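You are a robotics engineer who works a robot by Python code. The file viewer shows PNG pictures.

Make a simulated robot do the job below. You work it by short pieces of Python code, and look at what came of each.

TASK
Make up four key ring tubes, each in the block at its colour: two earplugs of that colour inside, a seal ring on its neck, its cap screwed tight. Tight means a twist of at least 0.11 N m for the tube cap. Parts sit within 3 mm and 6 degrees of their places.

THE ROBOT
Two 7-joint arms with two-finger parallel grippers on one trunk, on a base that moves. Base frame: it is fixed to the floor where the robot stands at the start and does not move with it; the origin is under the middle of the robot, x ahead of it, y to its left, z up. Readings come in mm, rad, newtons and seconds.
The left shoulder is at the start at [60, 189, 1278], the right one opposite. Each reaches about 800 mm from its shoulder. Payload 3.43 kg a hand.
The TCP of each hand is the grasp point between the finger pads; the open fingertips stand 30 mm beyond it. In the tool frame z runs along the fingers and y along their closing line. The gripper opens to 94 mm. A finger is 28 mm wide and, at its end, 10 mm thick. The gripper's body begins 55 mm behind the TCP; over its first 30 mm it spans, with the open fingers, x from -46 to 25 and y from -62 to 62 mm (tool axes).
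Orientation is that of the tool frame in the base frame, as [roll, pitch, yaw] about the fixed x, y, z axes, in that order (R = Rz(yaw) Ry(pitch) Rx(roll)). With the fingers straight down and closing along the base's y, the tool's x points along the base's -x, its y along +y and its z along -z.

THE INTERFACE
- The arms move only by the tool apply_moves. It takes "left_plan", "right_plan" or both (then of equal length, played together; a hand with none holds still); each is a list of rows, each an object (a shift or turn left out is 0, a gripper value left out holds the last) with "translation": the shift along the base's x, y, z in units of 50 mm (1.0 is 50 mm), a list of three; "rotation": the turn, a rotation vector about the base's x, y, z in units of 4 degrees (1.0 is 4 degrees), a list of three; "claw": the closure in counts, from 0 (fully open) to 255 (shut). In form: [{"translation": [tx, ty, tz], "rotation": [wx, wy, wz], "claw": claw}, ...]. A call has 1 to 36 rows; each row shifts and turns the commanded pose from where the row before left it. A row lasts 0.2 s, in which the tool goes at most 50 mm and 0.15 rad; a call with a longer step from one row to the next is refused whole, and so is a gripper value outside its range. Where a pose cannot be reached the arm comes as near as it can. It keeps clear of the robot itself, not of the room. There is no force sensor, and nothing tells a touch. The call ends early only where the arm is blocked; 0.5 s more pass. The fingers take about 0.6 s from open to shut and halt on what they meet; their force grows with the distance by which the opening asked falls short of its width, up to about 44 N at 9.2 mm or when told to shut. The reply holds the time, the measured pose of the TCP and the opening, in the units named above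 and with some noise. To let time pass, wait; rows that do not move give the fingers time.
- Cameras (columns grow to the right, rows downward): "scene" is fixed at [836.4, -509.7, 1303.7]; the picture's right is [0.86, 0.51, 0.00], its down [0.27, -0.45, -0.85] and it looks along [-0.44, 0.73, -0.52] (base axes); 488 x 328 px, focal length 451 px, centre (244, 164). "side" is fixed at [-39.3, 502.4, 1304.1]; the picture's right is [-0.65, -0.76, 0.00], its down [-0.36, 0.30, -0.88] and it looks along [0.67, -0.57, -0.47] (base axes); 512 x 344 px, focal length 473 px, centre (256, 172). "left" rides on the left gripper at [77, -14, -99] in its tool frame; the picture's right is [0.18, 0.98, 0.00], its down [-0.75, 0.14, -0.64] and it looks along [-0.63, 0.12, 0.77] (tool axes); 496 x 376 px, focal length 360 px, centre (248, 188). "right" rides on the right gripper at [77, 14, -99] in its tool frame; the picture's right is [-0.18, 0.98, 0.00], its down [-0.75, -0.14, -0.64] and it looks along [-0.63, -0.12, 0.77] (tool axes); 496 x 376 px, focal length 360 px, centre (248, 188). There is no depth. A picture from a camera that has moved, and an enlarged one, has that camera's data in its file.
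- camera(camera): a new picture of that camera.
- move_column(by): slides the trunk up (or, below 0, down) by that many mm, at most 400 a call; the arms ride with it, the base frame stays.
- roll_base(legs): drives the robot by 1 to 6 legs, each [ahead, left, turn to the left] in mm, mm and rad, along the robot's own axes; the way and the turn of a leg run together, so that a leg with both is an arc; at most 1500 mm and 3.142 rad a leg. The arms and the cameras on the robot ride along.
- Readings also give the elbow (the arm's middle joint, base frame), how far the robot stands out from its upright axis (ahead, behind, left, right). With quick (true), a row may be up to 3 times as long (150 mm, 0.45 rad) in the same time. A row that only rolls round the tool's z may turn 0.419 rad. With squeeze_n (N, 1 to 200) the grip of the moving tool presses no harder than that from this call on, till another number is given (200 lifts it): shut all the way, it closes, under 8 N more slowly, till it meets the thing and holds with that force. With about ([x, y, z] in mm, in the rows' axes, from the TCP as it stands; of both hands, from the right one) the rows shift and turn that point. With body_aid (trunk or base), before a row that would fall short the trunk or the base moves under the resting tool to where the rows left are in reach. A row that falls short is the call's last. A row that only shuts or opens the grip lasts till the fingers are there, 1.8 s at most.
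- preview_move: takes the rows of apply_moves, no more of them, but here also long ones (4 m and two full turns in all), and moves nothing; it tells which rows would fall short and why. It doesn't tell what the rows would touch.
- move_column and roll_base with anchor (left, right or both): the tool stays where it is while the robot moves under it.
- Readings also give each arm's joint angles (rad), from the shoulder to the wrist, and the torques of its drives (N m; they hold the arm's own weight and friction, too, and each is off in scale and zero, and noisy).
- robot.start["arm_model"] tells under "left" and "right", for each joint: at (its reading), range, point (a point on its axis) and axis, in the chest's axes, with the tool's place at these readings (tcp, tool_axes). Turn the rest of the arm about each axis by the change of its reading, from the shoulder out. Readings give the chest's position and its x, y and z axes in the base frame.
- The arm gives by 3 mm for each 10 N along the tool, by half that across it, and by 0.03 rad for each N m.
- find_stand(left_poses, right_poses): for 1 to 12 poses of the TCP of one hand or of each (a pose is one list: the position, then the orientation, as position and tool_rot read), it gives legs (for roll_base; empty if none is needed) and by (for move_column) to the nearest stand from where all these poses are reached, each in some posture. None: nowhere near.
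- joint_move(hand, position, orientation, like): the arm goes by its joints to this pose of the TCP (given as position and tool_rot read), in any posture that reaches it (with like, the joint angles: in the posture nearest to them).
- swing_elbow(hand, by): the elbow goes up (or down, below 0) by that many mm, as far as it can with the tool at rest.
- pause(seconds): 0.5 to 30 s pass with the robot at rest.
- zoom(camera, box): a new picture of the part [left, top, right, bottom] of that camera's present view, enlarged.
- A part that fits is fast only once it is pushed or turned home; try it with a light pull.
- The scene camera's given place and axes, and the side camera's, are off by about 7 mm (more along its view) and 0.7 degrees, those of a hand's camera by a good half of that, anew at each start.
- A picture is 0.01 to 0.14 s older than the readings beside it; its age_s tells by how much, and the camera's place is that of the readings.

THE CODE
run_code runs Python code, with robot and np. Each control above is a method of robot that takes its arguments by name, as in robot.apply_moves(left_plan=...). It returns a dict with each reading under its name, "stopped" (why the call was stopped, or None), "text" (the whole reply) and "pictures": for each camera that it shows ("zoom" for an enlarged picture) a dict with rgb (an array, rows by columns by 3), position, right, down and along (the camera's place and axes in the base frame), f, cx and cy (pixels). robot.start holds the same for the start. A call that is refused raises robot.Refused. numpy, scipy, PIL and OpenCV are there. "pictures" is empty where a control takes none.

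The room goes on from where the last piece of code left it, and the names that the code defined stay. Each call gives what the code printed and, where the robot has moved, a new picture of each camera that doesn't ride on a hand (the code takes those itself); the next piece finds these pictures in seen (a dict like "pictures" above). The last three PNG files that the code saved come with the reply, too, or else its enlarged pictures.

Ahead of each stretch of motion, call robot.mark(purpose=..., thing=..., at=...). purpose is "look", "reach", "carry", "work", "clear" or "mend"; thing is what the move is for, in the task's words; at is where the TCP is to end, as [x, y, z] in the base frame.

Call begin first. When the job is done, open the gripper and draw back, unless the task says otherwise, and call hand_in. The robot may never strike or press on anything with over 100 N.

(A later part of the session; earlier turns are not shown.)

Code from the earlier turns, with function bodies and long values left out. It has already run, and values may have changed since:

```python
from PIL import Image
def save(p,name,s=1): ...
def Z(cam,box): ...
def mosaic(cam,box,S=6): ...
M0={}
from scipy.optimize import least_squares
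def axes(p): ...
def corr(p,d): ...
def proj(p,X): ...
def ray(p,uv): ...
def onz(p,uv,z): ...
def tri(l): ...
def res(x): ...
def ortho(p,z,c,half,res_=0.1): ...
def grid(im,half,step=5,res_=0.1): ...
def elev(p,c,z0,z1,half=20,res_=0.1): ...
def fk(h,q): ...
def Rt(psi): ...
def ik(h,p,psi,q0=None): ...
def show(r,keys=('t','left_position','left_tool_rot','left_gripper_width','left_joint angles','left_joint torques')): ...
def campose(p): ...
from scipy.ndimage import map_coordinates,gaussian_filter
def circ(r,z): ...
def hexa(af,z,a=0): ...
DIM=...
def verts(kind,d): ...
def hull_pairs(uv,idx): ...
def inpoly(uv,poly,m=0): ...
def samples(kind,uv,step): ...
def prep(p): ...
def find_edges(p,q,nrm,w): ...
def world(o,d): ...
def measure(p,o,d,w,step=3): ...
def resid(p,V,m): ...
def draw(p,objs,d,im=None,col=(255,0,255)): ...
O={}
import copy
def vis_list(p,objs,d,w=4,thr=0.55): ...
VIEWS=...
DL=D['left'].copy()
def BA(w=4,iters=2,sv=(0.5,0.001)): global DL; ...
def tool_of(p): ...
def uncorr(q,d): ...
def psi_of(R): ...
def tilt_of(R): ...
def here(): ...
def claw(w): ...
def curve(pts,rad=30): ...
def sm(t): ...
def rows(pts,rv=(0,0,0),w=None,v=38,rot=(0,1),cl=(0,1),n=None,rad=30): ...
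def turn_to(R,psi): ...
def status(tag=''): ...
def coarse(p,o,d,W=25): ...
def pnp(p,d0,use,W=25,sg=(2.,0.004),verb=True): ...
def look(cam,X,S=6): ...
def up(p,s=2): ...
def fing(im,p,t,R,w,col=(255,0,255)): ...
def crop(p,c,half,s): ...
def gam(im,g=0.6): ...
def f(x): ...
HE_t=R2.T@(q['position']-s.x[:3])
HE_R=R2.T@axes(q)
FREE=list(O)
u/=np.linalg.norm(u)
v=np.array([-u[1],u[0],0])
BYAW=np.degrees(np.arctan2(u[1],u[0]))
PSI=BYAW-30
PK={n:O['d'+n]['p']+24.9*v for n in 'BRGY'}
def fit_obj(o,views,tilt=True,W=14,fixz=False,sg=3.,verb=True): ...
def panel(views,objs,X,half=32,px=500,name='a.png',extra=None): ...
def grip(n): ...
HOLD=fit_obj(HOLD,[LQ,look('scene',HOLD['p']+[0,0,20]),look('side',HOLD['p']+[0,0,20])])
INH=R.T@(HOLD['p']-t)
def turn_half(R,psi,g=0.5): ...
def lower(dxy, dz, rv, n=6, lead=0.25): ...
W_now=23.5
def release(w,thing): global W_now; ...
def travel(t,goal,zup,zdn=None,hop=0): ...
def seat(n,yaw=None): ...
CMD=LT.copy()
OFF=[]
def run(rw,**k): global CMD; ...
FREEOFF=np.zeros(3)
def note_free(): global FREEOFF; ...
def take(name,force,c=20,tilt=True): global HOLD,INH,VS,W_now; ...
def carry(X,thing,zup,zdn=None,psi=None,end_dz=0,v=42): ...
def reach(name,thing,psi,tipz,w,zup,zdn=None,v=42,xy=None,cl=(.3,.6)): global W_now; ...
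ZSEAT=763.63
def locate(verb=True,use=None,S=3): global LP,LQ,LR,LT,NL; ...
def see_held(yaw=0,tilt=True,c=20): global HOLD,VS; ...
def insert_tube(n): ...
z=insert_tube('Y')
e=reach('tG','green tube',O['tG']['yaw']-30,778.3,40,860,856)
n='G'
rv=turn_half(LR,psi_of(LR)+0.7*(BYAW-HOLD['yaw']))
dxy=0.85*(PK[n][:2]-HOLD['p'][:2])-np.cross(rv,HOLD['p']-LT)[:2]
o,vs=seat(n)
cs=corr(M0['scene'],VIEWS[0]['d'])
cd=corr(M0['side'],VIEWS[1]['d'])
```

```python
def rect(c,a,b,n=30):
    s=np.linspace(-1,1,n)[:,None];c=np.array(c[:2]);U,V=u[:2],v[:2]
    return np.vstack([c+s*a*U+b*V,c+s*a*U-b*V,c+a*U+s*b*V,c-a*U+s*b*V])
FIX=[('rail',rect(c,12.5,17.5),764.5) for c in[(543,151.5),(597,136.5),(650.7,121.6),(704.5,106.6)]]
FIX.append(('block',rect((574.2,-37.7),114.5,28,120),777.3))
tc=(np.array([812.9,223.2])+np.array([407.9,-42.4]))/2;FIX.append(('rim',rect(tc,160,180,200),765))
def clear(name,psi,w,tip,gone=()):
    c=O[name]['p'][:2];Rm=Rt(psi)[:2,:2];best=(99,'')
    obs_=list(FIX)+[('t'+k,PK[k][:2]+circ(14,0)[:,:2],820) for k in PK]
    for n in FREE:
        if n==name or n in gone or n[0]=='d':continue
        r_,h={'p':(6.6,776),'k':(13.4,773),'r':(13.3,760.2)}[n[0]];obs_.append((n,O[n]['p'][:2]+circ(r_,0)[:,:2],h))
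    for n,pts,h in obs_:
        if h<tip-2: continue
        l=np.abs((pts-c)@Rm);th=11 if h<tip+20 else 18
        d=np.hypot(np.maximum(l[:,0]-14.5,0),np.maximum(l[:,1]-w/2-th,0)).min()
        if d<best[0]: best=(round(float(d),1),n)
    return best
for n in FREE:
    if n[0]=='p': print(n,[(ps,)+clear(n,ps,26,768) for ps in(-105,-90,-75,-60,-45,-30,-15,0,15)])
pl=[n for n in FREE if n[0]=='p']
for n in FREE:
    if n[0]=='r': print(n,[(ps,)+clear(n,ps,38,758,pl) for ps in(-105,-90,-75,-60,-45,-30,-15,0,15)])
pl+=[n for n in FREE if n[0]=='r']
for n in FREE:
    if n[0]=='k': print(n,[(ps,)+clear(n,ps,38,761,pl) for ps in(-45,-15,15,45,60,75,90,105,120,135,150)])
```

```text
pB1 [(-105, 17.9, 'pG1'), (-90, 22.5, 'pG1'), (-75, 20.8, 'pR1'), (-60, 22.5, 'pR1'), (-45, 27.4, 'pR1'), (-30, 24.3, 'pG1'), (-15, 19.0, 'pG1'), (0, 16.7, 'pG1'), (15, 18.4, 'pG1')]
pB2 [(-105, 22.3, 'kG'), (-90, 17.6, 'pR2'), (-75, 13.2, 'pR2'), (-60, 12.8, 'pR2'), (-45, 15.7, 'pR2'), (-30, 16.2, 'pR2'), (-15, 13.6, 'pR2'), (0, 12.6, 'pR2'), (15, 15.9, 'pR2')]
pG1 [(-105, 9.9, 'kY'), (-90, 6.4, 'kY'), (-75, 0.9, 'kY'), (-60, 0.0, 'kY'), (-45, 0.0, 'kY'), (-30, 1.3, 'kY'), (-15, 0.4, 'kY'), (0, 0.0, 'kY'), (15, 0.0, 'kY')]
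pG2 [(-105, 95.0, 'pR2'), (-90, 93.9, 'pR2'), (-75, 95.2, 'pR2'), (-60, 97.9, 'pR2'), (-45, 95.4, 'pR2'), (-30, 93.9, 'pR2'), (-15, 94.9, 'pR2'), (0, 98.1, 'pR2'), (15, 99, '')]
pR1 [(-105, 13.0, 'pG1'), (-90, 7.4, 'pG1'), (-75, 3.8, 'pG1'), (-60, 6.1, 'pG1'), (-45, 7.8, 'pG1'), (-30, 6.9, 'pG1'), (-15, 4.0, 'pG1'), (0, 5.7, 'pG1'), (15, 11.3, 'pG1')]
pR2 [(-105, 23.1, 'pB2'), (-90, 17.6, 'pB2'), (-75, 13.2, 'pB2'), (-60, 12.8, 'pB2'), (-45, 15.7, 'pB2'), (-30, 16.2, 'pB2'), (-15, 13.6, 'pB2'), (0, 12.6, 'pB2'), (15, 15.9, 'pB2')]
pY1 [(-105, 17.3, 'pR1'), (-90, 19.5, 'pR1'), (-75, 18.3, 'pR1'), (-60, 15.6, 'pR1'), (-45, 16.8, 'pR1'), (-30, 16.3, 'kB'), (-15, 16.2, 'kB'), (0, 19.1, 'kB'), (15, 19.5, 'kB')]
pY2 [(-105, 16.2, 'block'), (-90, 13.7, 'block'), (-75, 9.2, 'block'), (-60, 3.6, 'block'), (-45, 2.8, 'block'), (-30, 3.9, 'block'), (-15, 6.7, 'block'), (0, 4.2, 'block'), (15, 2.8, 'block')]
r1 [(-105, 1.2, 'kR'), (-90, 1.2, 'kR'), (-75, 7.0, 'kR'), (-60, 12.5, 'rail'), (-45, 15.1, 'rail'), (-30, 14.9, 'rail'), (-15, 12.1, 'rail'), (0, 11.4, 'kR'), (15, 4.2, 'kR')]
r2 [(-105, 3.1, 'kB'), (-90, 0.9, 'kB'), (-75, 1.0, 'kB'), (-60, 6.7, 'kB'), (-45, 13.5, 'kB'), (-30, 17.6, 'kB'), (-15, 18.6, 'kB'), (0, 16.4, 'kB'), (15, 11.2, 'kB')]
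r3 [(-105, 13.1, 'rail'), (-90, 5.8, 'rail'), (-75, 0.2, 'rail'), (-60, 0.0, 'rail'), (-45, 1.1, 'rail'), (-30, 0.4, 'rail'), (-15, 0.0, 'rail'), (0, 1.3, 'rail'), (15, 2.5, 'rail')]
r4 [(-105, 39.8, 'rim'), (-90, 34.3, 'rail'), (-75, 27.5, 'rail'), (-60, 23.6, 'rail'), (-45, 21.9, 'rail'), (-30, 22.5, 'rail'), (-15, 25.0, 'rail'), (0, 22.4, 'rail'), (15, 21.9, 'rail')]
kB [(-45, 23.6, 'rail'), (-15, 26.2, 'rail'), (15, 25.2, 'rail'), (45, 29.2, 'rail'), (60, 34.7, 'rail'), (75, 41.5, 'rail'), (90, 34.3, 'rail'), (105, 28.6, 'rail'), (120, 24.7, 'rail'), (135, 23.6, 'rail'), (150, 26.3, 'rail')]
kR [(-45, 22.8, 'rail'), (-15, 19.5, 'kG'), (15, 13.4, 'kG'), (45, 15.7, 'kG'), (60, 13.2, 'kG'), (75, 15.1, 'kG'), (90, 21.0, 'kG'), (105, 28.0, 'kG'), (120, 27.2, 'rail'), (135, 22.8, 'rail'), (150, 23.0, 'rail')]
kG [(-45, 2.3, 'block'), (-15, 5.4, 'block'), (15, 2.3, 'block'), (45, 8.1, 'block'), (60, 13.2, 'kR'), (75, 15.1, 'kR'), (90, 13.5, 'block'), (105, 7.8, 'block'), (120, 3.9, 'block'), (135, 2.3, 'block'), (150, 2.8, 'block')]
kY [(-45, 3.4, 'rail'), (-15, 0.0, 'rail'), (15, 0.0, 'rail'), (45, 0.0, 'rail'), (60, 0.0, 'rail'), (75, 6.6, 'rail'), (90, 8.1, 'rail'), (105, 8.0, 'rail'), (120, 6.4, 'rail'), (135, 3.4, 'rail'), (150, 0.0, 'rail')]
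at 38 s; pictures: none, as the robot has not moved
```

```python
_verts0=verts;_samples0=samples
def verts(kind,d):
    if kind=='tubeb': return np.vstack([hexa(d['af'],14.5),hexa(d['af'],d['th']),circ(d['nr'],d['th']),circ(d['nr'],d['nh'])])
    return _verts0(kind,d)
def samples(kind,uv,step):
    if kind=='tubeb':
        i,j,a=_samples0('tube',uv,step);k=~((i<6)&(j<6));return i[k],j[k],a[k]
    return _samples0(kind,uv,step)
def note_free():
    global FREEOFF
    o=LT-CMD;OFF.append((LT.copy(),o.copy(),tilt_of(LR)));FREEOFF=np.mean([x[1] for x in OFF[-12:]],0);print('   actual-commanded',o.round(2),'mean',FREEOFF.round(2))
FREEOFF=np.mean([x[1] for x in OFF],0)
def seat(n,verb=True):
    o=dict(kind='tubeb',p=np.r_[PK[n][:2],ZSEAT],yaw=BYAW);vs=[look('scene',o['p']+[0,0,28]),look('side',o['p']+[0,0,28])]
    o=fit_obj(o,vs,tilt=False,W=5,verb=verb);print(n,'off pocket',(o['p']-np.r_[PK[n][:2],ZSEAT]).round(2));return o,vs
release(38,'green tube')
e=reach('pB2','blue earplug',PSI,768,27,858,845,cl=(.45,.7))
ims=[]
for n in 'BRGY':
    o,vs=seat(n);O['s'+n]=o;ims.append(panel(vs,[o],o['p']+[0,0,25],name=None,px=380))
Image.fromarray(np.vstack([np.hstack(ims[:2]),np.hstack(ims[2:])])).save('a.png');Image.fromarray(draw(LQ,[O[n] for n in FREE],DIM)).save('b.png')
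```

```text
stopped: None | t=39.0 position=[601.3, -39.4, 812.9] tool_rot=[3.141, 0.005, 2.357] gripper_width=38.6 joint angles=[0.241, 1.096, 0.665, 1.297, 0.012, 0.079, -0.436] joint torques=[-1.09, -13.52, -7.17, -1.69, 0.31, 0.18, -0.12]
stopped: None | t=40.7 position=[634.2, 29.5, 798.7] tool_rot=[-3.141, 0.003, 2.35] gripper_width=26.5 joint angles=[0.452, 1.182, 0.621, 1.21, 0.021, 0.126, -0.661] joint torques=[-1.78, -14.48, -7.11, -1.42, 0.24, 0.04, -0.07]
tool [634.38  29.54 797.96] psi -45.24 tilt [-0.04  0.07] | given-vis [ 0.7 -0.2 -0.6] -0.13 [ 0.03 -0.02] 3 ['dG', 'pB2', 'pR2']
   actual-commanded [0.3  0.63 0.54] mean [0.1  0.37 0.58]
error in tool axes [-0.05 -0.39 -0.04] psi err -0.24
tubeb [494.75  -9.28 763.67] yaw -15.5 tilt [ 0. -0.] scores [np.float64(0.9), np.float64(0.93)] med [0.22, 0.3]
B off pocket [-0.1   0.19  0.04]
tubeb [548.65 -24.71 763.64] yaw -15.5 tilt [-0.  0.] scores [np.float64(0.99), np.float64(1.0)] med [0.2, 0.22]
R off pocket [-0.09 -0.31  0.01]
tubeb [602.42 -39.5  763.67] yaw -15.5 tilt [-0.  0.] scores [np.float64(0.9), np.float64(0.99)] med [0.25, 0.26]
G off pocket [-0.28 -0.15  0.04]
tubeb [656.6  -54.05 763.61] yaw -15.5 tilt [0. 0.] scores [np.float64(0.98), np.float64(0.89)] med [0.18, 0.49]
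Y off pocket [-0.03  0.24 -0.02]
at 41 s; pictures: scene, side, a.png, b.png
```

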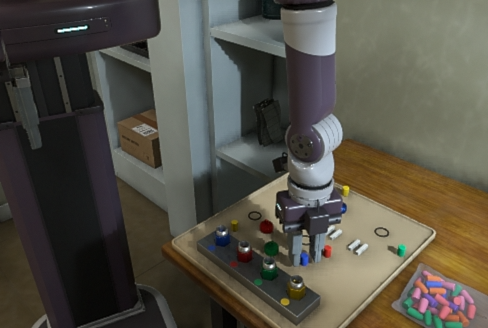

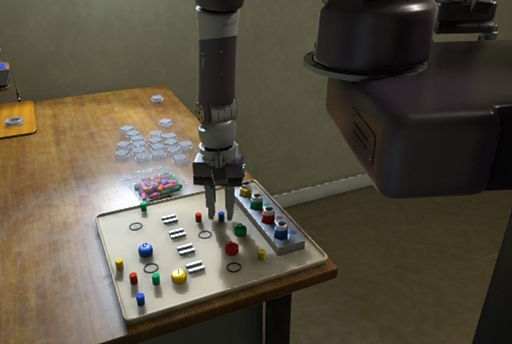

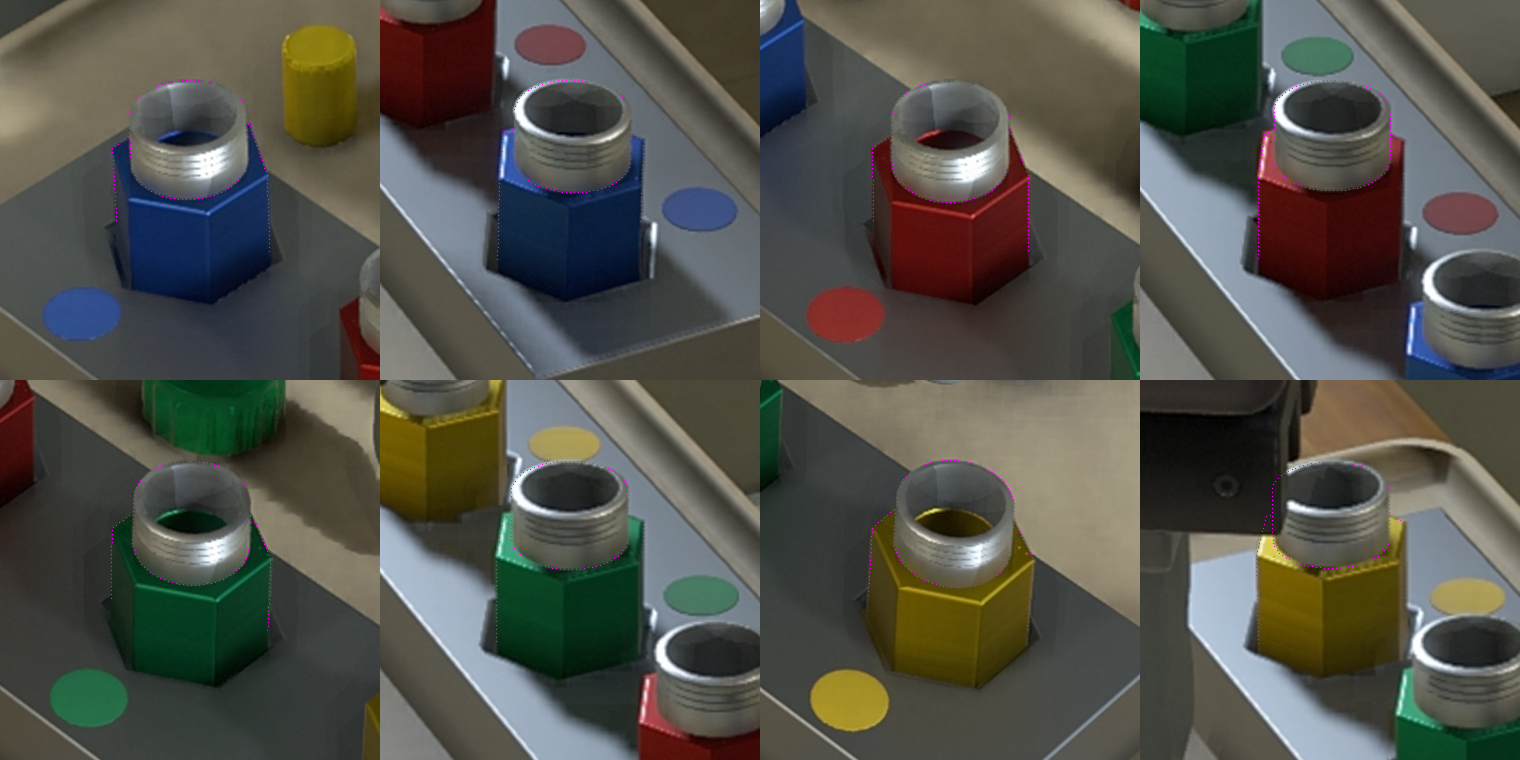

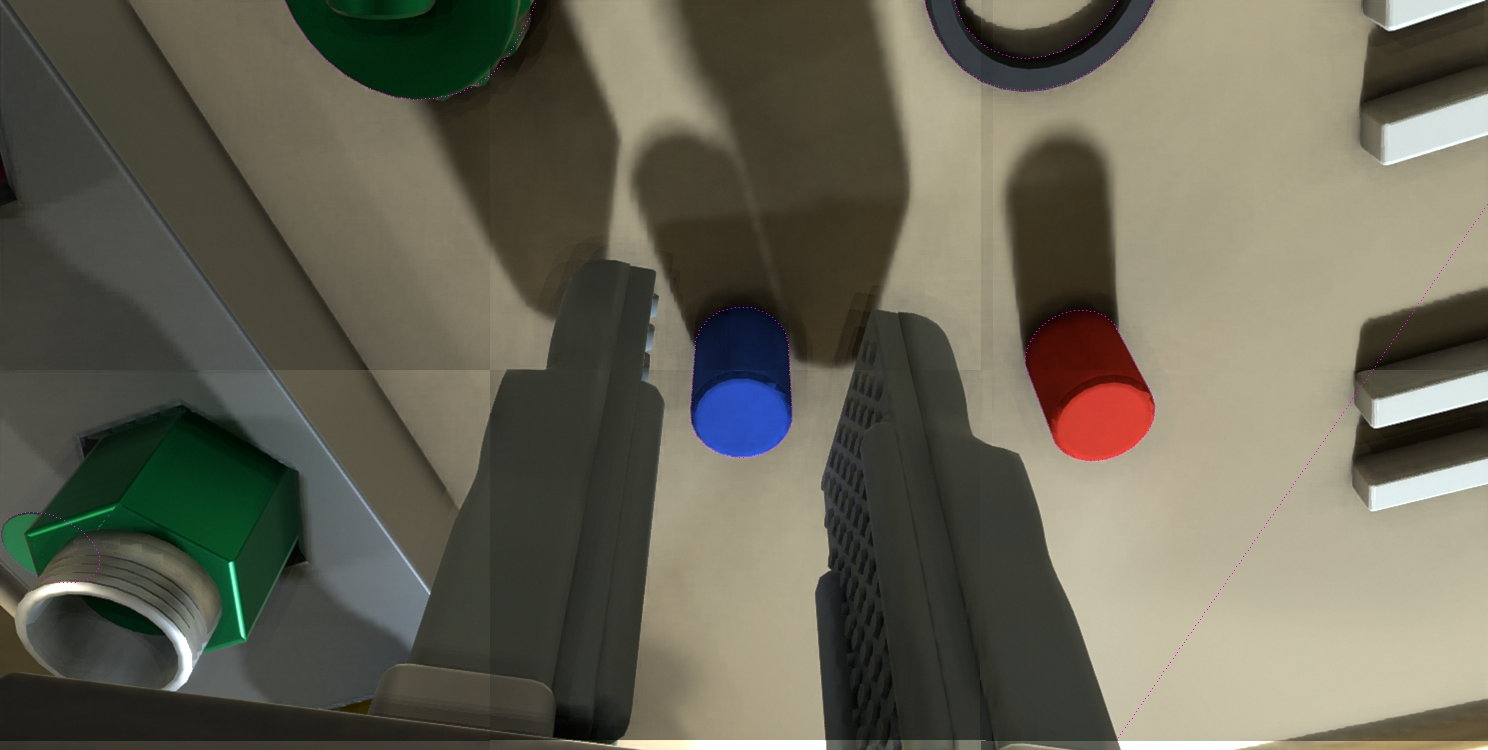

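```python
for n in 'BRGY': FREE.append('s'+n)
ZN=ZSEAT+DIM['nh']
def NK(n): return np.r_[O['s'+n]['p'][:2],ZN]
def draw(p,objs,d,im=None,col=(255,0,255)):
    im=p['rgb'].copy() if im is None else im
    for o in objs:
        V=world(o,d)
        if ((V-p['position'])@p['along']).min()<30: continue
        uv=proj(p,V);i,j,a=samples(o['kind'],uv,4);q=uv[i]*(1-a[:,None])+uv[j]*a[:,None]
        for x,y in q:
            if 0<=x<im.shape[1] and 0<=y<im.shape[0]: im[int(y),int(x)]=col
    return im
CN=dict(B='blue',R='red',G='green',Y='yellow')
take('pB2',8,c=8)
carry(NK('B')+[0,0,4],'blue earplug',866,864,end_dz=-12)
t,R=see_held(c=3);note_free();print('off',HOLD['p']-NK('B'));panel(VS,[HOLD,O['sB']],HOLD['p']+[0,0,3],half=25);
```

```text
stopped: None | t=41.8 position=[635.0, 29.5, 798.0] tool_rot=[3.139, 0.003, 2.351] gripper_width=12.8 joint angles=[0.449, 1.185, 0.62, 1.208, -0.012, 0.122, -0.623] joint torques=[-1.7, -14.67, -7.01, -1.35, 0.25, 0.03, -0.06]
tool [634.6   29.05 797.28] psi -45.22 tilt [-0.26 -0.15] | given-vis [ 0.3  0.8 -1.5] -0.1 [0.07 0.04] 3 ['pB2', 'pR2', 'sG']
plug [634.44  29.71 757.82] yaw 0.0 tilt [ 0.6 -0. ] scores [np.float64(0.59), np.float64(0.65), np.float64(0.68)] med [0.21, 0.22, 0.24]
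in hand [ 0.63  0.15 39.46]
stopped: None | t=44.0 position=[494.2, -9.8, 848.7] tool_rot=[3.14, -0.001, 2.342] gripper_width=12.8 joint angles=[0.197, 0.876, 0.838, 1.686, 0.0, -0.258, -0.394] joint torques=[-1.13, -11.51, -5.52, 0.27, 0.21, 0.21, -0.01]
tool [494.2   -9.57 849.  ] psi -45.79 tilt [ 0.05 -0.08] | given-vis [ 0.9  0.1 -1.2] 0.01 [ 0.04 -0.01] 6 ['dB', 'dR', 'pR2', 'r3', 'kR', 'kG']
plug [493.79  -8.98 809.55] yaw -0.0 tilt [0.4 0.6] scores [np.float64(0.57), np.float64(0.84), np.float64(0.94)] med [0.26, 0.28, 0.36]
in hand [ 0.65  0.1  39.44]
   actual-commanded [-0.78  0.63  1.72] mean [-0.03  0.41  0.74]
off [-0.957  0.301  5.157]
at 44 s; pictures: scene, side, a.png
```

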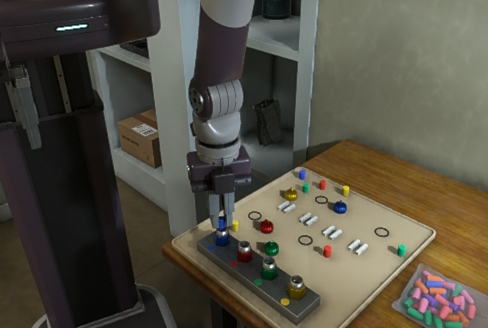

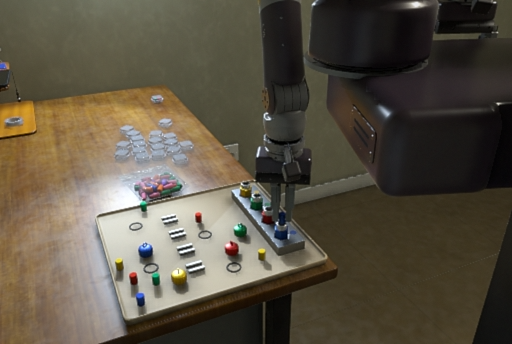

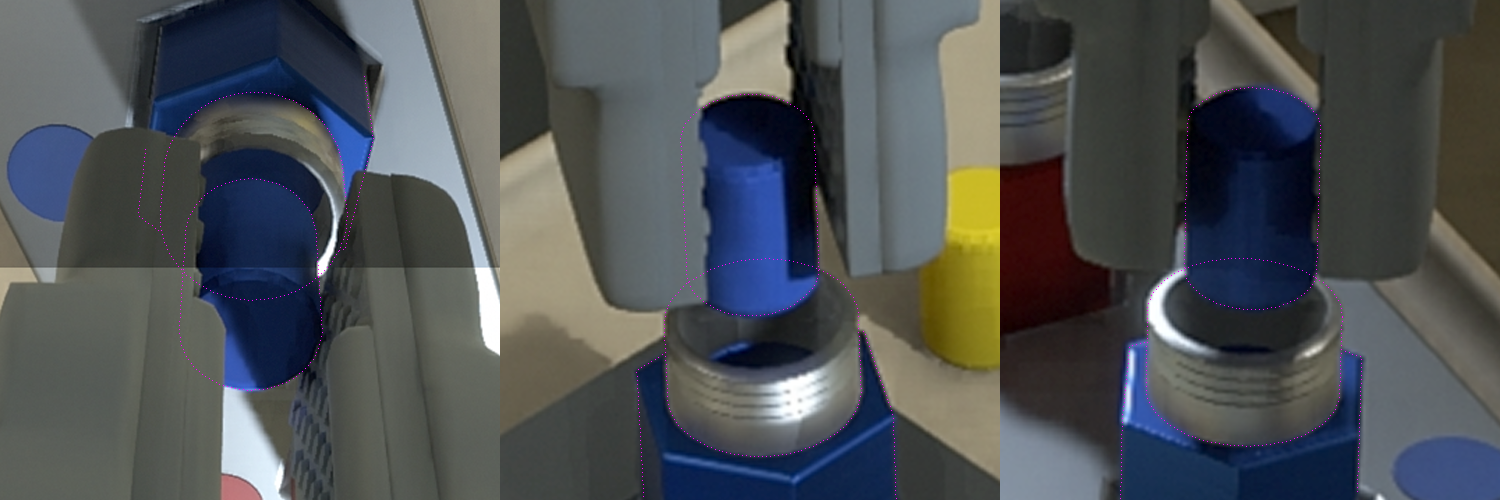

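```python
def put_plug(n):
    dxy=0.85*(NK(n)[:2]-HOLD['p'][:2]);ztcp=HOLD['p'][2]+INH[2]
    r=run(lower(dxy,ZN+32.0-ztcp,np.zeros(3),n=4,lead=0.2))
    t,R=locate();X=t+R@INH;print('plug bottom vs neck',(X-NK(n)).round(2))
    assert X[2]<ZN-5 and np.linalg.norm((X-NK(n))[:2])<2.2
    release(27,CN[n]+' earplug')
    locate(verb=False)
    vs=[LQ,look('scene',NK(n)),look('side',NK(n))];return panel(vs,[],NK(n),half=20,px=400,name=None)
im=put_plug('B');Image.fromarray(im).save('a.png')
e=reach('pY2','yellow earplug',-82,768,27,850,842)
Image.fromarray(draw(LQ,[O[n] for n in FREE],DIM)).save('b.png')
```

```text
stopped: None | t=45.1 position=[496.0, -10.4, 835.9] tool_rot=[3.14, -0.001, 2.342] gripper_width=12.8 joint angles=[0.194, 0.925, 0.834, 1.641, 0.0, -0.26, -0.393] joint torques=[-0.98, -11.03, -5.04, 0.1, 0.22, 0.02, -0.1]
tool [495.62 -11.13 836.04] psi -45.85 tilt [ 0.07 -0.05] | given-vis [ 1.1 -1.3 -0.9] -0.01 [-0.04  0.02] 4 ['dB', 'dR', 'kR', 'kG']
plug bottom vs neck [ 0.49 -1.26 -7.81]
stopped: None | t=45.7 position=[495.6, -10.8, 835.2] tool_rot=[-3.141, -0.001, 2.342] gripper_width=26.6 joint angles=[0.194, 0.929, 0.836, 1.639, -0.002, -0.262, -0.391] joint torques=[-1.86, -11.37, -5.26, 0.3, 0.28, 0.1, -0.07]
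stopped: None | t=48.4 position=[484.8, 47.2, 797.7] tool_rot=[3.141, 0.002, 1.71] gripper_width=26.6 joint angles=[0.428, 1.051, 0.888, 1.552, -0.005, -0.351, -1.253] joint torques=[-1.8, -11.09, -4.44, 1.2, 0.34, 0.11, -0.02]
tool [484.55  47.5  797.77] psi -81.98 tilt [-0.    0.08] | given-vis [ 1.5 -1.1 -1.6] -0.0 [0.03 0.  ] 3 ['pY2', 'kR', 'kG']
   actual-commanded [-0.34 -0.11  0.51] mean [-0.07  0.34  0.71]
error in tool axes [ 0.47  0.38 -0.23] psi err -0.02
at 48 s; pictures: scene, side, a.png, b.png
```

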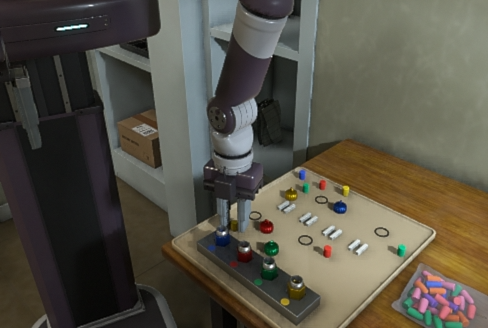

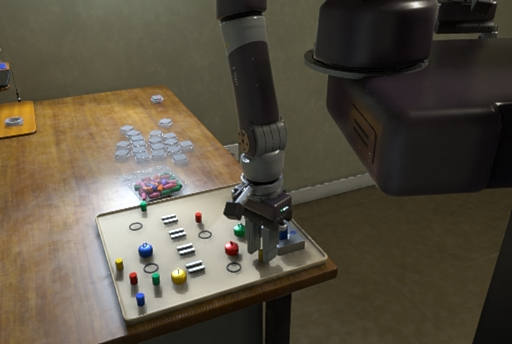

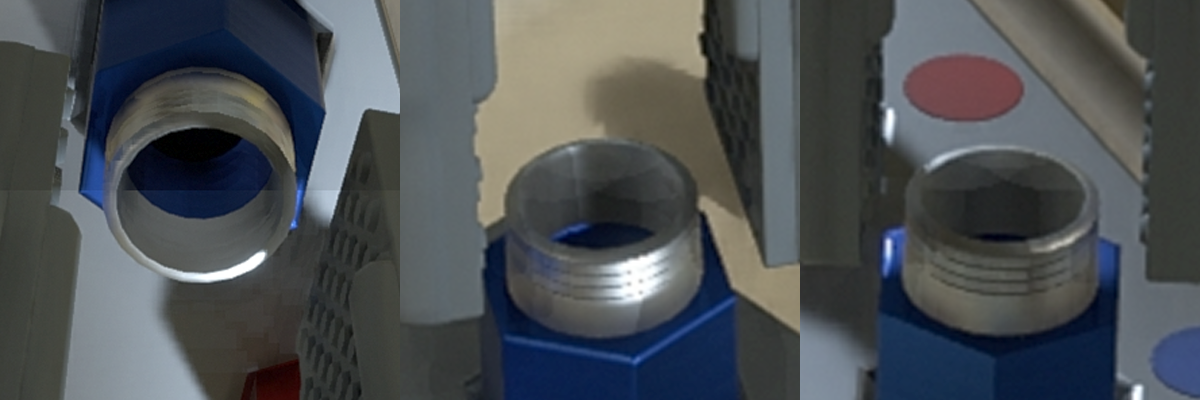

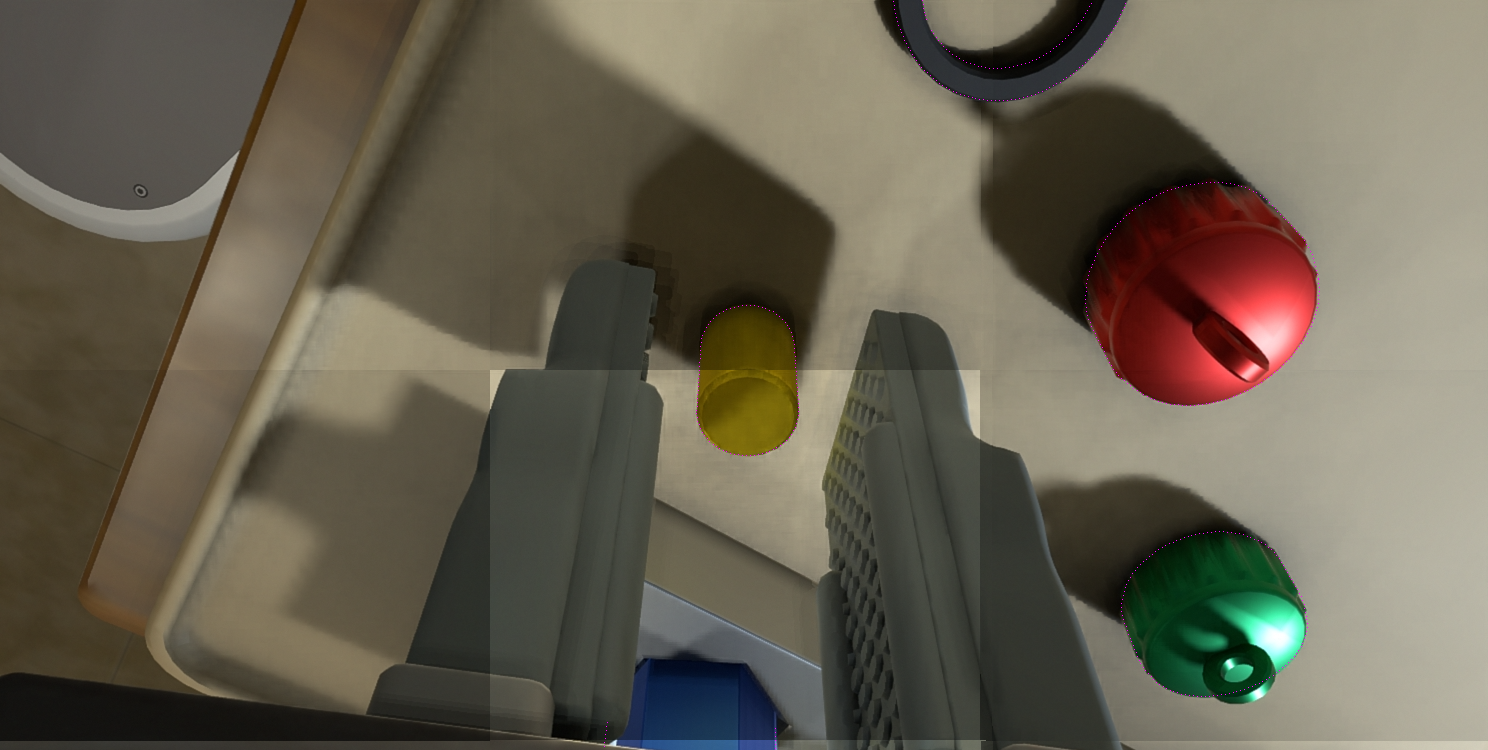

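```python
def put_plug(n):
    exp=CMD+FREEOFF+Rt(PSI)@INH   # where the plug is on average for this command
    dxy=NK(n)[:2]-(0.55*HOLD['p'][:2]+0.45*exp[:2]);ztcp=0.5*(HOLD['p'][2]+exp[2])+INH[2]
    r=run(lower(dxy,ZN+32.3-ztcp,np.zeros(3),n=4,lead=0.2))
    t,R=locate();X=t+R@INH;print('plug bottom vs neck',(X-NK(n)).round(2))
    assert X[2]<ZN-5 and np.linalg.norm((X-NK(n))[:2])<2.2
    release(27,CN[n]+' earplug')
    locate(verb=False)
    vs=[LQ,look('scene',NK(n)),look('side',NK(n))];return panel(vs,[],NK(n),half=20,px=300,name=None)
def do_plug(name,e):
    n=name[1]
    assert abs(e[1])<2 and abs(e[0])<3 and abs(e[2])<2
    take(name,8,c=8);assert 11<W_now<14 and abs(INH[2]-40)<3
    carry(NK(n)+[0,0,4],CN[n]+' earplug',866,864,end_dz=-12)
    i0=INH.copy();t,R=see_held(c=3);note_free();print('off',(HOLD['p']-NK(n)).round(2))
    a=panel(VS,[HOLD,O['s'+n]],HOLD['p']+[0,0,3],half=22,px=300,name='a.png')
    assert np.linalg.norm((HOLD['p']-NK(n))[:2])<3 and np.linalg.norm(R.T@(HOLD['p']-t)-i0)<1.6 and np.degrees(np.linalg.norm(HOLD['tilt']))<4
    b=put_plug(n);return np.hstack([a,b])
ims=[do_plug('pY2',e)]
e=reach('pR2','red earplug',PSI,768,27,850,842)
ims.append(do_plug('pR2',e))
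Image.fromarray(np.vstack(ims)).save('a.png')
```

```text
stopped: None | t=50.3 position=[484.3, 47.2, 797.7] tool_rot=[-3.141, -0.001, 1.71] gripper_width=12.8 joint angles=[0.424, 1.051, 0.89, 1.552, 0.007, -0.354, -1.26] joint torques=[-1.73, -10.92, -4.28, 0.63, 0.3, 0.1, -0.07]
tool [484.93  47.16 796.3 ] psi -82.13 tilt [-0.08 -0.09] | given-vis [-0.4  1.1  0. ] 0.13 [ 0.1  -0.06] 3 ['pY2', 'kR', 'kG']
plug [483.58  47.75 758.45] yaw -0.0 tilt [-1.5  3.3] scores [np.float64(0.66), np.float64(0.83), np.float64(0.56)] med [0.68, 0.48, 0.78]
in hand [ 0.72 -1.32 37.85]
stopped: None | t=52.7 position=[657.8, -52.1, 846.1] tool_rot=[3.141, 0.002, 2.352] gripper_width=12.8 joint angles=[0.262, 1.131, 0.503, 1.237, 0.005, 0.269, -0.452] joint torques=[-1.54, -15.02, -7.98, -2.53, 0.21, 0.0, -0.07]
tool [657.5  -51.38 846.58] psi -45.13 tilt [0.02 0.12] | given-vis [ 1.8 -0.1 -1.2] 0.02 [0.   0.01] 2 ['dY', 'sY']
plug [657.51 -51.37 806.45] yaw -0.0 tilt [0.1 1.4] scores [np.float64(0.57), np.float64(0.49), np.float64(0.88)] med [0.37, 0.49, 0.67]
in hand [ 0.05  0.09 40.12]
   actual-commanded [-0.61  2.6   1.04] mean [-0.13  0.59  0.75]
off [0.91 2.68 2.05]
Traceback (most recent call last):
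  File "code33", line 20, in <module>
    ims=[do_plug('pY2',e)]
         ~~~~~~~^^^^^^^^^
  File "code33", line 18, in do_plug
    assert np.linalg.norm((HOLD['p']-NK(n))[:2])<3 and np.linalg.norm(R.T@(HOLD['p']-t)-i0)<1.6 and np.degrees(np.linalg.norm(HOLD['tilt']))<4
           ^^^^^^^^^^^^^^^^^^^^^^^^^^^^^^^^^^^^^^^^^^^^^^^^^^^^^^^^^^^^^^^^^^^^^^^^^^^^^^^^^^^^^^^^^^^^^^^^^^^^^^^^^^^^^^^^^^^^^^^^^^^^^^^^^^^
AssertionError
at 53 s; pictures: scene, side, a.png
```

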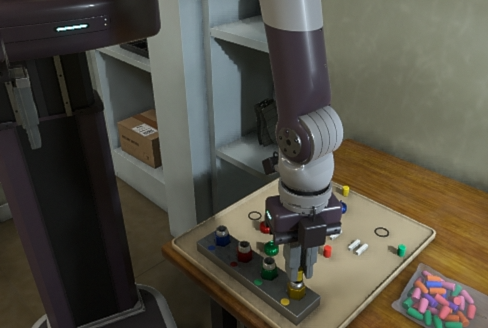

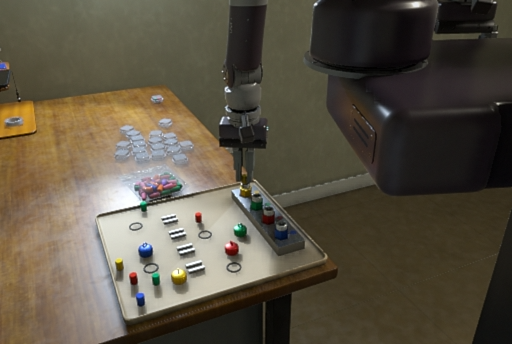

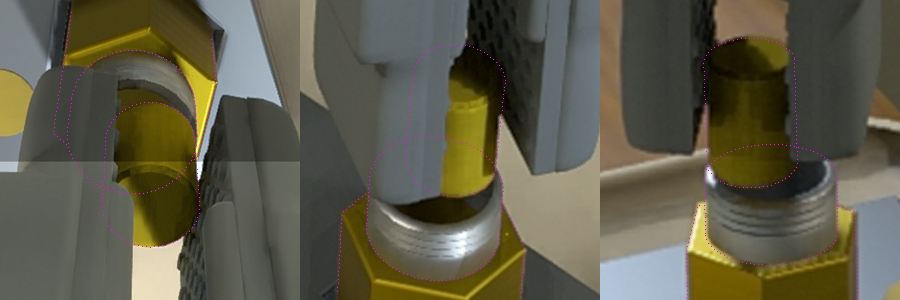

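```python
INH=LR.T@(HOLD['p']-LT)
d=NK('Y')-HOLD['p']
r=run(rows([np.zeros(3),np.r_[0.9*d[:2],-0.5]],n=2))
t,R=see_held(c=3);note_free();print('off',(HOLD['p']-NK('Y')).round(2))
a=panel(VS,[HOLD,O['sY']],HOLD['p']+[0,0,3],half=22,px=400,name='a.png')
```

```text
stopped: None | t=53.4 position=[657.3, -54.6, 844.4] tool_rot=[3.141, 0.002, 2.352] gripper_width=12.8 joint angles=[0.253, 1.134, 0.501, 1.234, 0.003, 0.269, -0.443] joint torques=[-1.06, -15.09, -7.96, -2.27, 0.4, 0.09, -0.11]
tool [657.05 -55.2  845.44] psi -45.26 tilt [0.08 0.09] | given-vis [ 1.7  0.1 -1. ] 0.0 [-0.01  0.01] 1 ['dY']
plug [659.88 -55.6  804.43] yaw -0.0 tilt [1.1 0.2] scores [np.float64(0.56), np.float64(0.87)] med [0.49, 0.56]
in hand [-2.28  1.81 41.01]
   actual-commanded [-0.24  1.19  0.4 ] mean [-0.14  0.65  0.71]
off [ 3.28 -1.56  0.03]
at 53 s; pictures: scene, side, a.png
```

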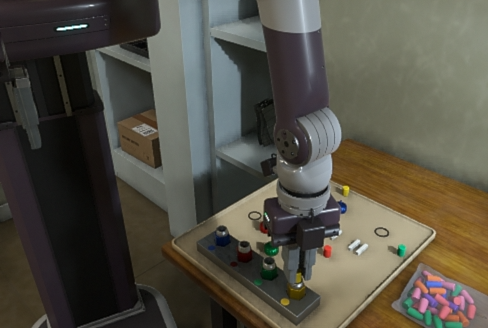

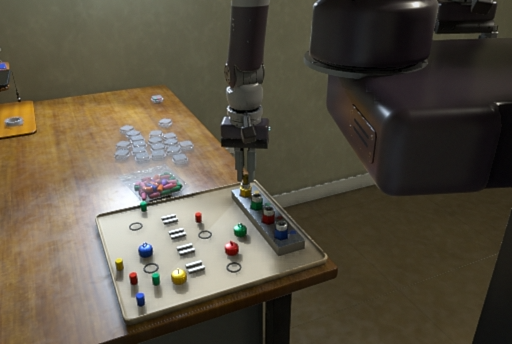

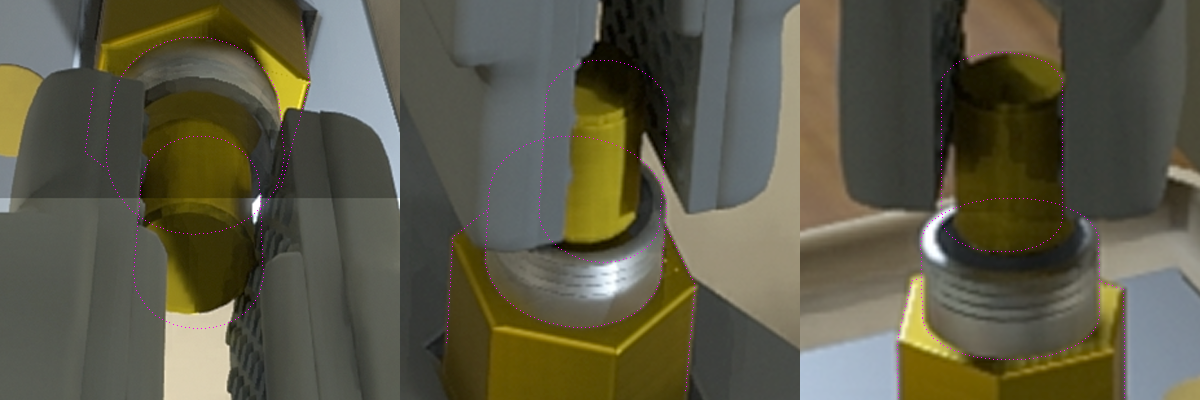

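```python
def occluded(p,X,n2,mpx=2.5):
    if p.get('hand'): R=axes(p)@HE_R.T;t=p['position']-R@HE_t
    elif p.get('occ') is not None: t,R=p['occ']
    else: return np.zeros(len(X),bool)
    w=W_now/2;boxes=[((-46,-62,-135),(25,62,-55))]
    for s in(-1,1):
        for xx,y0,y1,z1 in((14.3,w+0.15,w+11.3,30.2),(16.3,w-0.3,w+17.5,8.5)):
            boxes.append(((-xx,min(s*y0,s*y1),-55),(xx,max(s*y0,s*y1),z1)))
    o=R.T@(p['position']-t);out=np.zeros(len(X),bool);dist=(X-p['position'])@p['along']
    sh=(n2[:,0:1]*p['right']+n2[:,1:2]*p['down'])*(dist/p['f'])[:,None]*mpx
    for k in(-1,0,1):
        d=(X+k*sh-p['position'])@R
        for lo,hi in boxes:
            with np.errstate(divide='ignore',invalid='ignore'):
                a=(np.array(lo)-o)/d;b=(np.array(hi)-o)/d
            tn=np.minimum(a,b).max(1);tf=np.maximum(a,b).min(1)
            out|=(tn<tf)&(tn<1.01)&(tf>0)
    return out
def sil(p,o,d,step):
    V=world(o,d);uv=proj(p,V);i,j,a=samples(o['kind'],uv,step)
    q=uv[i]*(1-a[:,None])+uv[j]*a[:,None];t=uv[j]-uv[i];t/=np.linalg.norm(t,axis=1,keepdims=True);nrm=np.stack([t[:,1],-t[:,0]],-1)
    H,W=p['rgb'].shape[:2]
    k=~occluded(p,V[i]*(1-a[:,None])+V[j]*a[:,None],nrm)&(q[:,0]>3)&(q[:,0]<W-3)&(q[:,1]>3)&(q[:,1]<H-3)
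    return i[k],j[k],a[k],q[k],nrm[k],len(k)
def measure(p,o,d,w,step=3):
    i,j,a,q,nrm,tot=sil(p,o,d,step)
    if len(q)<3: return dict(i=i,j=j,a=a[:,None],n=nrm,e=q,tot=max(tot,10))
    off,ok,pk=find_edges(p,q,nrm,w)
    return dict(i=i[ok],j=j[ok],a=a[ok,None],n=nrm[ok],e=(q+off[:,None]*nrm)[ok],tot=0.6*tot)
def coarse(p,o,d,W=25):
    g=prep(p);i,j,a,q,n,tot=sil(p,o,d,4)
    if len(q)<0.28*tot: return np.zeros(2),0.
    if 'gx' not in p:
        gg=gaussian_filter(g,(1,1,0));p['gy'],p['gx']=np.gradient(gg,axis=(0,1))
    H,Wd=g.shape[:2];ox,oy=np.meshgrid(np.arange(-W,W+1),np.arange(-W,W+1));ox=ox.ravel();oy=oy.ravel()
    x=q[:,0].astype(int)[None]+ox[:,None];y=q[:,1].astype(int)[None]+oy[:,None]
    ins=(x>=0)&(x<Wd)&(y>=0)&(y<H);x=np.clip(x,0,Wd-1);y=np.clip(y,0,H-1)
    s=np.linalg.norm(p['gx'][y,x]*n[None,:,0:1]+p['gy'][y,x]*n[None,:,1:2],axis=-1)
    sc=(np.clip(s,0,6)*ins).mean(1)/6;k=np.argmax(sc*(1-0.15*(ox**2+oy**2)/W**2));return np.array([ox[k],oy[k]],float),sc[k]
def pnp(p,d0,use,W=25,sg=(2.,0.004),verb=True):
    prep(p);gg=gaussian_filter(p['g'],(1,1,0));p['gy'],p['gx']=np.gradient(gg,axis=(0,1))
    q=corr(p,d0);H,Wd=p['rgb'].shape[:2];cs_=[]
    for n in use:
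        if ((world(O[n],DIM)-q['position'])@q['along']).min()<30: continue
        c=proj(q,O[n]['p'])
        if not(-120<c[0]<Wd+120 and -120<c[1]<H+120): continue
        off,sc=coarse(q,O[n],DIM,W)
        if sc>0.62: cs_.append((n,c+off,sc))
    pr=lambda d:np.r_[(d-d0)[:3]/sg[0],(d-d0)[3:]/sg[1]]
    def f(d):
        q=corr(p,d);e=np.concatenate([proj(q,O[n]['p'])-c for n,c,_ in cs_])/2
        return np.r_[e,pr(d)]
    s=least_squares(f,d0,x_scale=[1,1,1,.003,.003,.003],loss='soft_l1');s=least_squares(f,s.x,x_scale=[1,1,1,.003,.003,.003],loss='cauchy',f_scale=2);d=s.x
    good=[n for n,c,_ in cs_ if np.linalg.norm(proj(corr(p,d),O[n]['p'])-c)<6]
    for w in (5,3):
        q=corr(p,d);ms={n:measure(q,O[n],DIM,w) for n in good};Vs={n:world(O[n],DIM) for n in ms}
        def f(d):
            q=corr(p,d);r=[]
            for n,m in ms.items():
                e=resid(q,Vs[n],m);r.append(np.sign(e)*np.sqrt(np.log1p((e/1.0)**2))/(8 if n[0]=='k' else 3))
            return np.r_[np.concatenate(r),pr(d)]
        d=least_squares(f,d,x_scale=[1,1,1,.003,.003,.003]).x
    return d,good
def locate(verb=True,use=None,S=3):
    global LP,LQ,LT,LR,NL
    LP=mosaic('left',[0,0,496,250],S=S);LP['hand']=True
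    tg,Rg=tool_of(LP);d0=DL.copy()
    pe=0.55*(CMD+FREEOFF)+0.45*(tg+[-1.0,0.3,1.1])
    d0[:3]=axes(LP).T@(pe+Rg@HE_t-LP['position'])
    try: d,g=pnp(LP,d0,use or FREE,verb=False,W=int(7*S),sg=(1.0,0.0012))
    except Exception as ex: d,g=d0,[]
    NL=len(g)
    LQ=corr(LP,d);LR=axes(LQ)@HE_R.T;LT=LQ['position']-LR@HE_t
    if verb: print('tool',LT.round(2),'psi',round(psi_of(LR),2),'tilt',tilt_of(LR).round(2),'| given-vis',(tg-LT).round(1),round(psi_of(Rg)-psi_of(LR),2),(tilt_of(Rg)-tilt_of(LR)).round(2),len(g),g)
    return LT.copy(),LR.copy()
def lookx(cam,X):
    p=look(cam,X);p['occ']=(LT.copy(),LR.copy());return p
def see_held(yaw=0,tilt=True,c=20,W=6,sg=1.0):
    global HOLD,VS
    t,R=locate();X=t+R@INH;o=dict(kind=HOLD['kind'],p=X,yaw=yaw)
    VS=[LQ,lookx('scene',X+[0,0,c]),lookx('side',X+[0,0,c])]
    HOLD=fit_obj(o,VS if NL>=2 else VS[1:],tilt=tilt,W=W,sg=sg);print('in hand',(R.T@(HOLD['p']-t)).round(2));return t,R
def draw(p,objs,d,im=None,col=(255,0,255)):
    im=p['rgb'].copy() if im is None else im
    for o in objs:
        if ((world(o,d)-p['position'])@p['along']).min()<30: continue
        for x,y in sil(p,o,d,4)[3]: im[int(y),int(x)]=col
    return im
t,R=see_held(c=3);print('off',(HOLD['p']-NK('Y')).round(2))
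a=panel(VS,[HOLD,O['sY']],HOLD['p']+[0,0,3],half=22,px=400,name='a.png');Image.fromarray(draw(LQ,[O[n] for n in FREE],DIM)).save('b.png')
```

```text
tool [657.01 -55.18 845.22] psi -45.25 tilt [0.08 0.11] | given-vis [ 1.7  0.1 -0.8] -0.01 [-0.   -0.01] 2 ['dY', 'sY']
plug [657.28 -55.18 805.6 ] yaw 0.0 tilt [-0.6 -1.1] scores [np.float64(0.9), 0.0, np.float64(1.0)] med [0.34, 0.32, 0.28]
in hand [-0.17  0.28 39.62]
off [ 0.68 -1.13  1.2 ]
at 53 s; pictures: a.png, b.png
```

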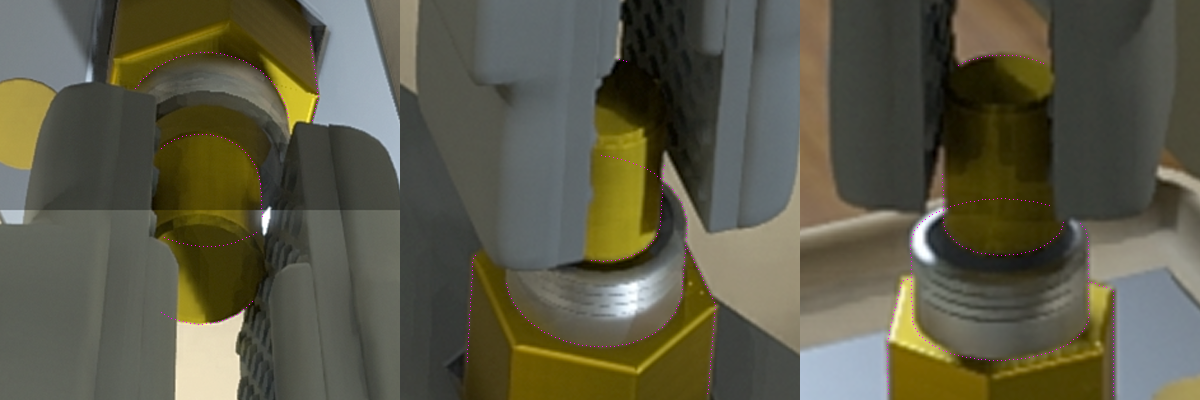

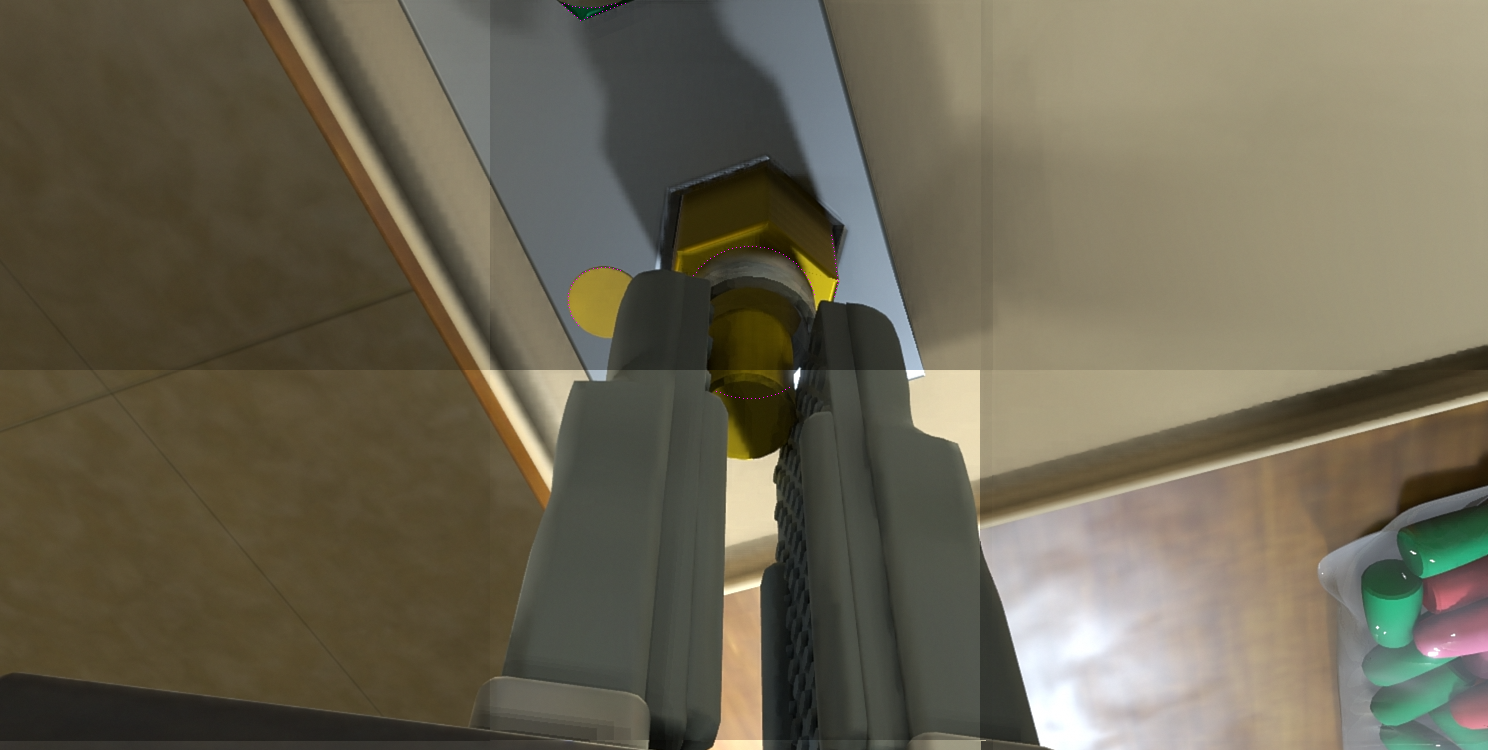

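```python
def take(name,force,c=20,yc=0.15):
    global HOLD,INH,W_now,VS
    t0,R0=LT.copy(),LR.copy()
    r=grip(force);W_now=r['left_gripper_width'];FREE.remove(name)
    t,R=locate()
    HOLD=copy.deepcopy(O[name]);INH=R.T@(HOLD['p']-(0.5*t+0.5*t0));INH[1]=yc;print('in hand (expected)',INH.round(2))
def do_plug(name,e):
    global INH
    n=name[1]
    assert abs(e[1])<2 and abs(e[0])<3 and abs(e[2])<2
    take(name,8,c=8);assert 11<W_now<14 and abs(INH[2]-40)<3
    carry(NK(n)+[0,0,4.5],CN[n]+' earplug',866,864,end_dz=-12)
    i0=INH.copy();t,R=see_held(c=3);note_free();print('off',(HOLD['p']-NK(n)).round(2))
    a=panel(VS,[HOLD,O['s'+n]],HOLD['p']+[0,0,3],half=22,px=300,name='a.png')
    assert np.linalg.norm((HOLD['p']-NK(n))[:2])<3 and np.linalg.norm(R.T@(HOLD['p']-t)-i0)<1.6 and np.degrees(np.linalg.norm(HOLD['tilt']))<4
    INH=0.5*(INH+R.T@(HOLD['p']-t))
    b=put_plug(n);return np.hstack([a,b])
INH=LR.T@(HOLD['p']-LT)
b=put_plug('Y');Image.fromarray(b).save('b.png')
e=reach('pR2','red earplug',PSI,768,27,850,842)
Image.fromarray(do_plug('pR2',e)).save('a.png')
```

```text
stopped: None | t=54.6 position=[656.1, -55.6, 837.3] tool_rot=[3.141, 0.002, 2.352] gripper_width=12.8 joint angles=[0.251, 1.161, 0.499, 1.215, 0.003, 0.262, -0.442] joint torques=[-1.87, -15.26, -7.82, -2.23, 0.28, 0.06, -0.09]
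tool [655.95 -55.31 836.57] psi -45.22 tilt [-0.11  0.04] | given-vis [ 1.9 -0.6 -0.2] -0.0 [-0.01 -0.01] 2 ['dY', 'sY']
plug bottom vs neck [-0.26 -1.21 -7.44]
stopped: None | t=55.3 position=[655.9, -55.8, 837.0] tool_rot=[-3.141, 0.002, 2.352] gripper_width=27.4 joint angles=[0.251, 1.162, 0.499, 1.213, 0.005, 0.265, -0.445] joint torques=[-1.3, -15.2, -7.9, -2.42, 0.3, 0.06, -0.12]
stopped: None | t=57.0 position=[659.4, 68.5, 796.8] tool_rot=[-3.141, 0.002, 2.35] gripper_width=27.4 joint angles=[0.562, 1.257, 0.529, 1.162, 0.014, 0.194, -0.763] joint torques=[-1.23, -14.7, -7.77, -2.14, 0.21, 0.05, -0.06]
tool [660.08  67.99 797.24] psi -45.18 tilt [0.02 0.14] | given-vis [ 0.4  0.6 -1.1] 0.02 [ 0.   -0.01] 3 ['pG2', 'pR2', 'r3']
   actual-commanded [-1.27  0.95 -0.05] mean [-0.24  0.68  0.65]
error in tool axes [-1.01  0.59 -0.76] psi err -0.3
stopped: None | t=58.8 position=[661.0, 69.3, 798.2] tool_rot=[-3.14, -0.001, 2.344] gripper_width=12.7 joint angles=[0.559, 1.257, 0.527, 1.162, 0.0, 0.197, -0.754] joint torques=[-1.56, -14.61, -7.57, -2.41, 0.25, 0.13, -0.05]
tool [659.82  67.96 797.99] psi -45.61 tilt [ 0.29 -0.11] | given-vis [ 1.9  0.  -1.5] -0.04 [-0.01 -0.01] 2 ['pG2', 'r3']
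in hand (expected) [-1.28  0.15 39.85]
stopped: None | t=60.9 position=[547.1, -23.9, 848.0] tool_rot=[-3.14, 0.006, 2.348] gripper_width=12.7 joint angles=[0.225, 0.993, 0.609, 1.663, -0.01, -0.133, -0.407] joint torques=[-1.32, -13.03, -5.98, -0.1, 0.19, 0.06, -0.06]
tool [546.63 -23.3  848.12] psi -45.52 tilt [-0.12  0.16] | given-vis [ 0.9 -0.9 -0.9] 0.01 [0.02 0.01] 5 ['dG', 'dR', 'r3', 'kG', 'sR']
plug [547.27 -23.93 809.64] yaw 0.0 tilt [0.2 0.9] scores [np.float64(0.87), np.float64(1.0), np.float64(1.0)] med [0.13, 0.37, 0.27]
in hand [-0.76  0.03 38.49]
   actual-commanded [-1.25  1.28  0.02] mean [-0.33  0.73  0.59]
off [-1.38  0.78  5.24]
stopped: None | t=62.1 position=[547.8, -25.6, 836.6] tool_rot=[-3.14, 0.005, 2.345] gripper_width=12.7 joint angles=[0.22, 1.037, 0.607, 1.625, -0.009, -0.133, -0.405] joint torques=[-1.8, -12.44, -6.44, -0.43, 0.25, 0.06, -0.03]
tool [547.11 -25.22 836.21] psi -45.51 tilt [-0.15  0.1 ] | given-vis [ 0.3 -1.2 -1.1] 0.01 [ 0.01 -0.  ] 5 ['dB', 'dG', 'r3', 'kG', 'sR']
plug bottom vs neck [-0.66 -1.25 -7.35]
stopped: None | t=62.7 position=[548.9, -24.1, 836.1] tool_rot=[-3.14, 0.003, 2.345] gripper_width=26.6 joint angles=[0.223, 1.037, 0.606, 1.625, -0.012, -0.129, -0.405] joint torques=[-1.7, -12.71, -6.42, -0.29, 0.35, 0.13, -0.11]
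at 63 s; pictures: scene, side, b.png, a.png
```

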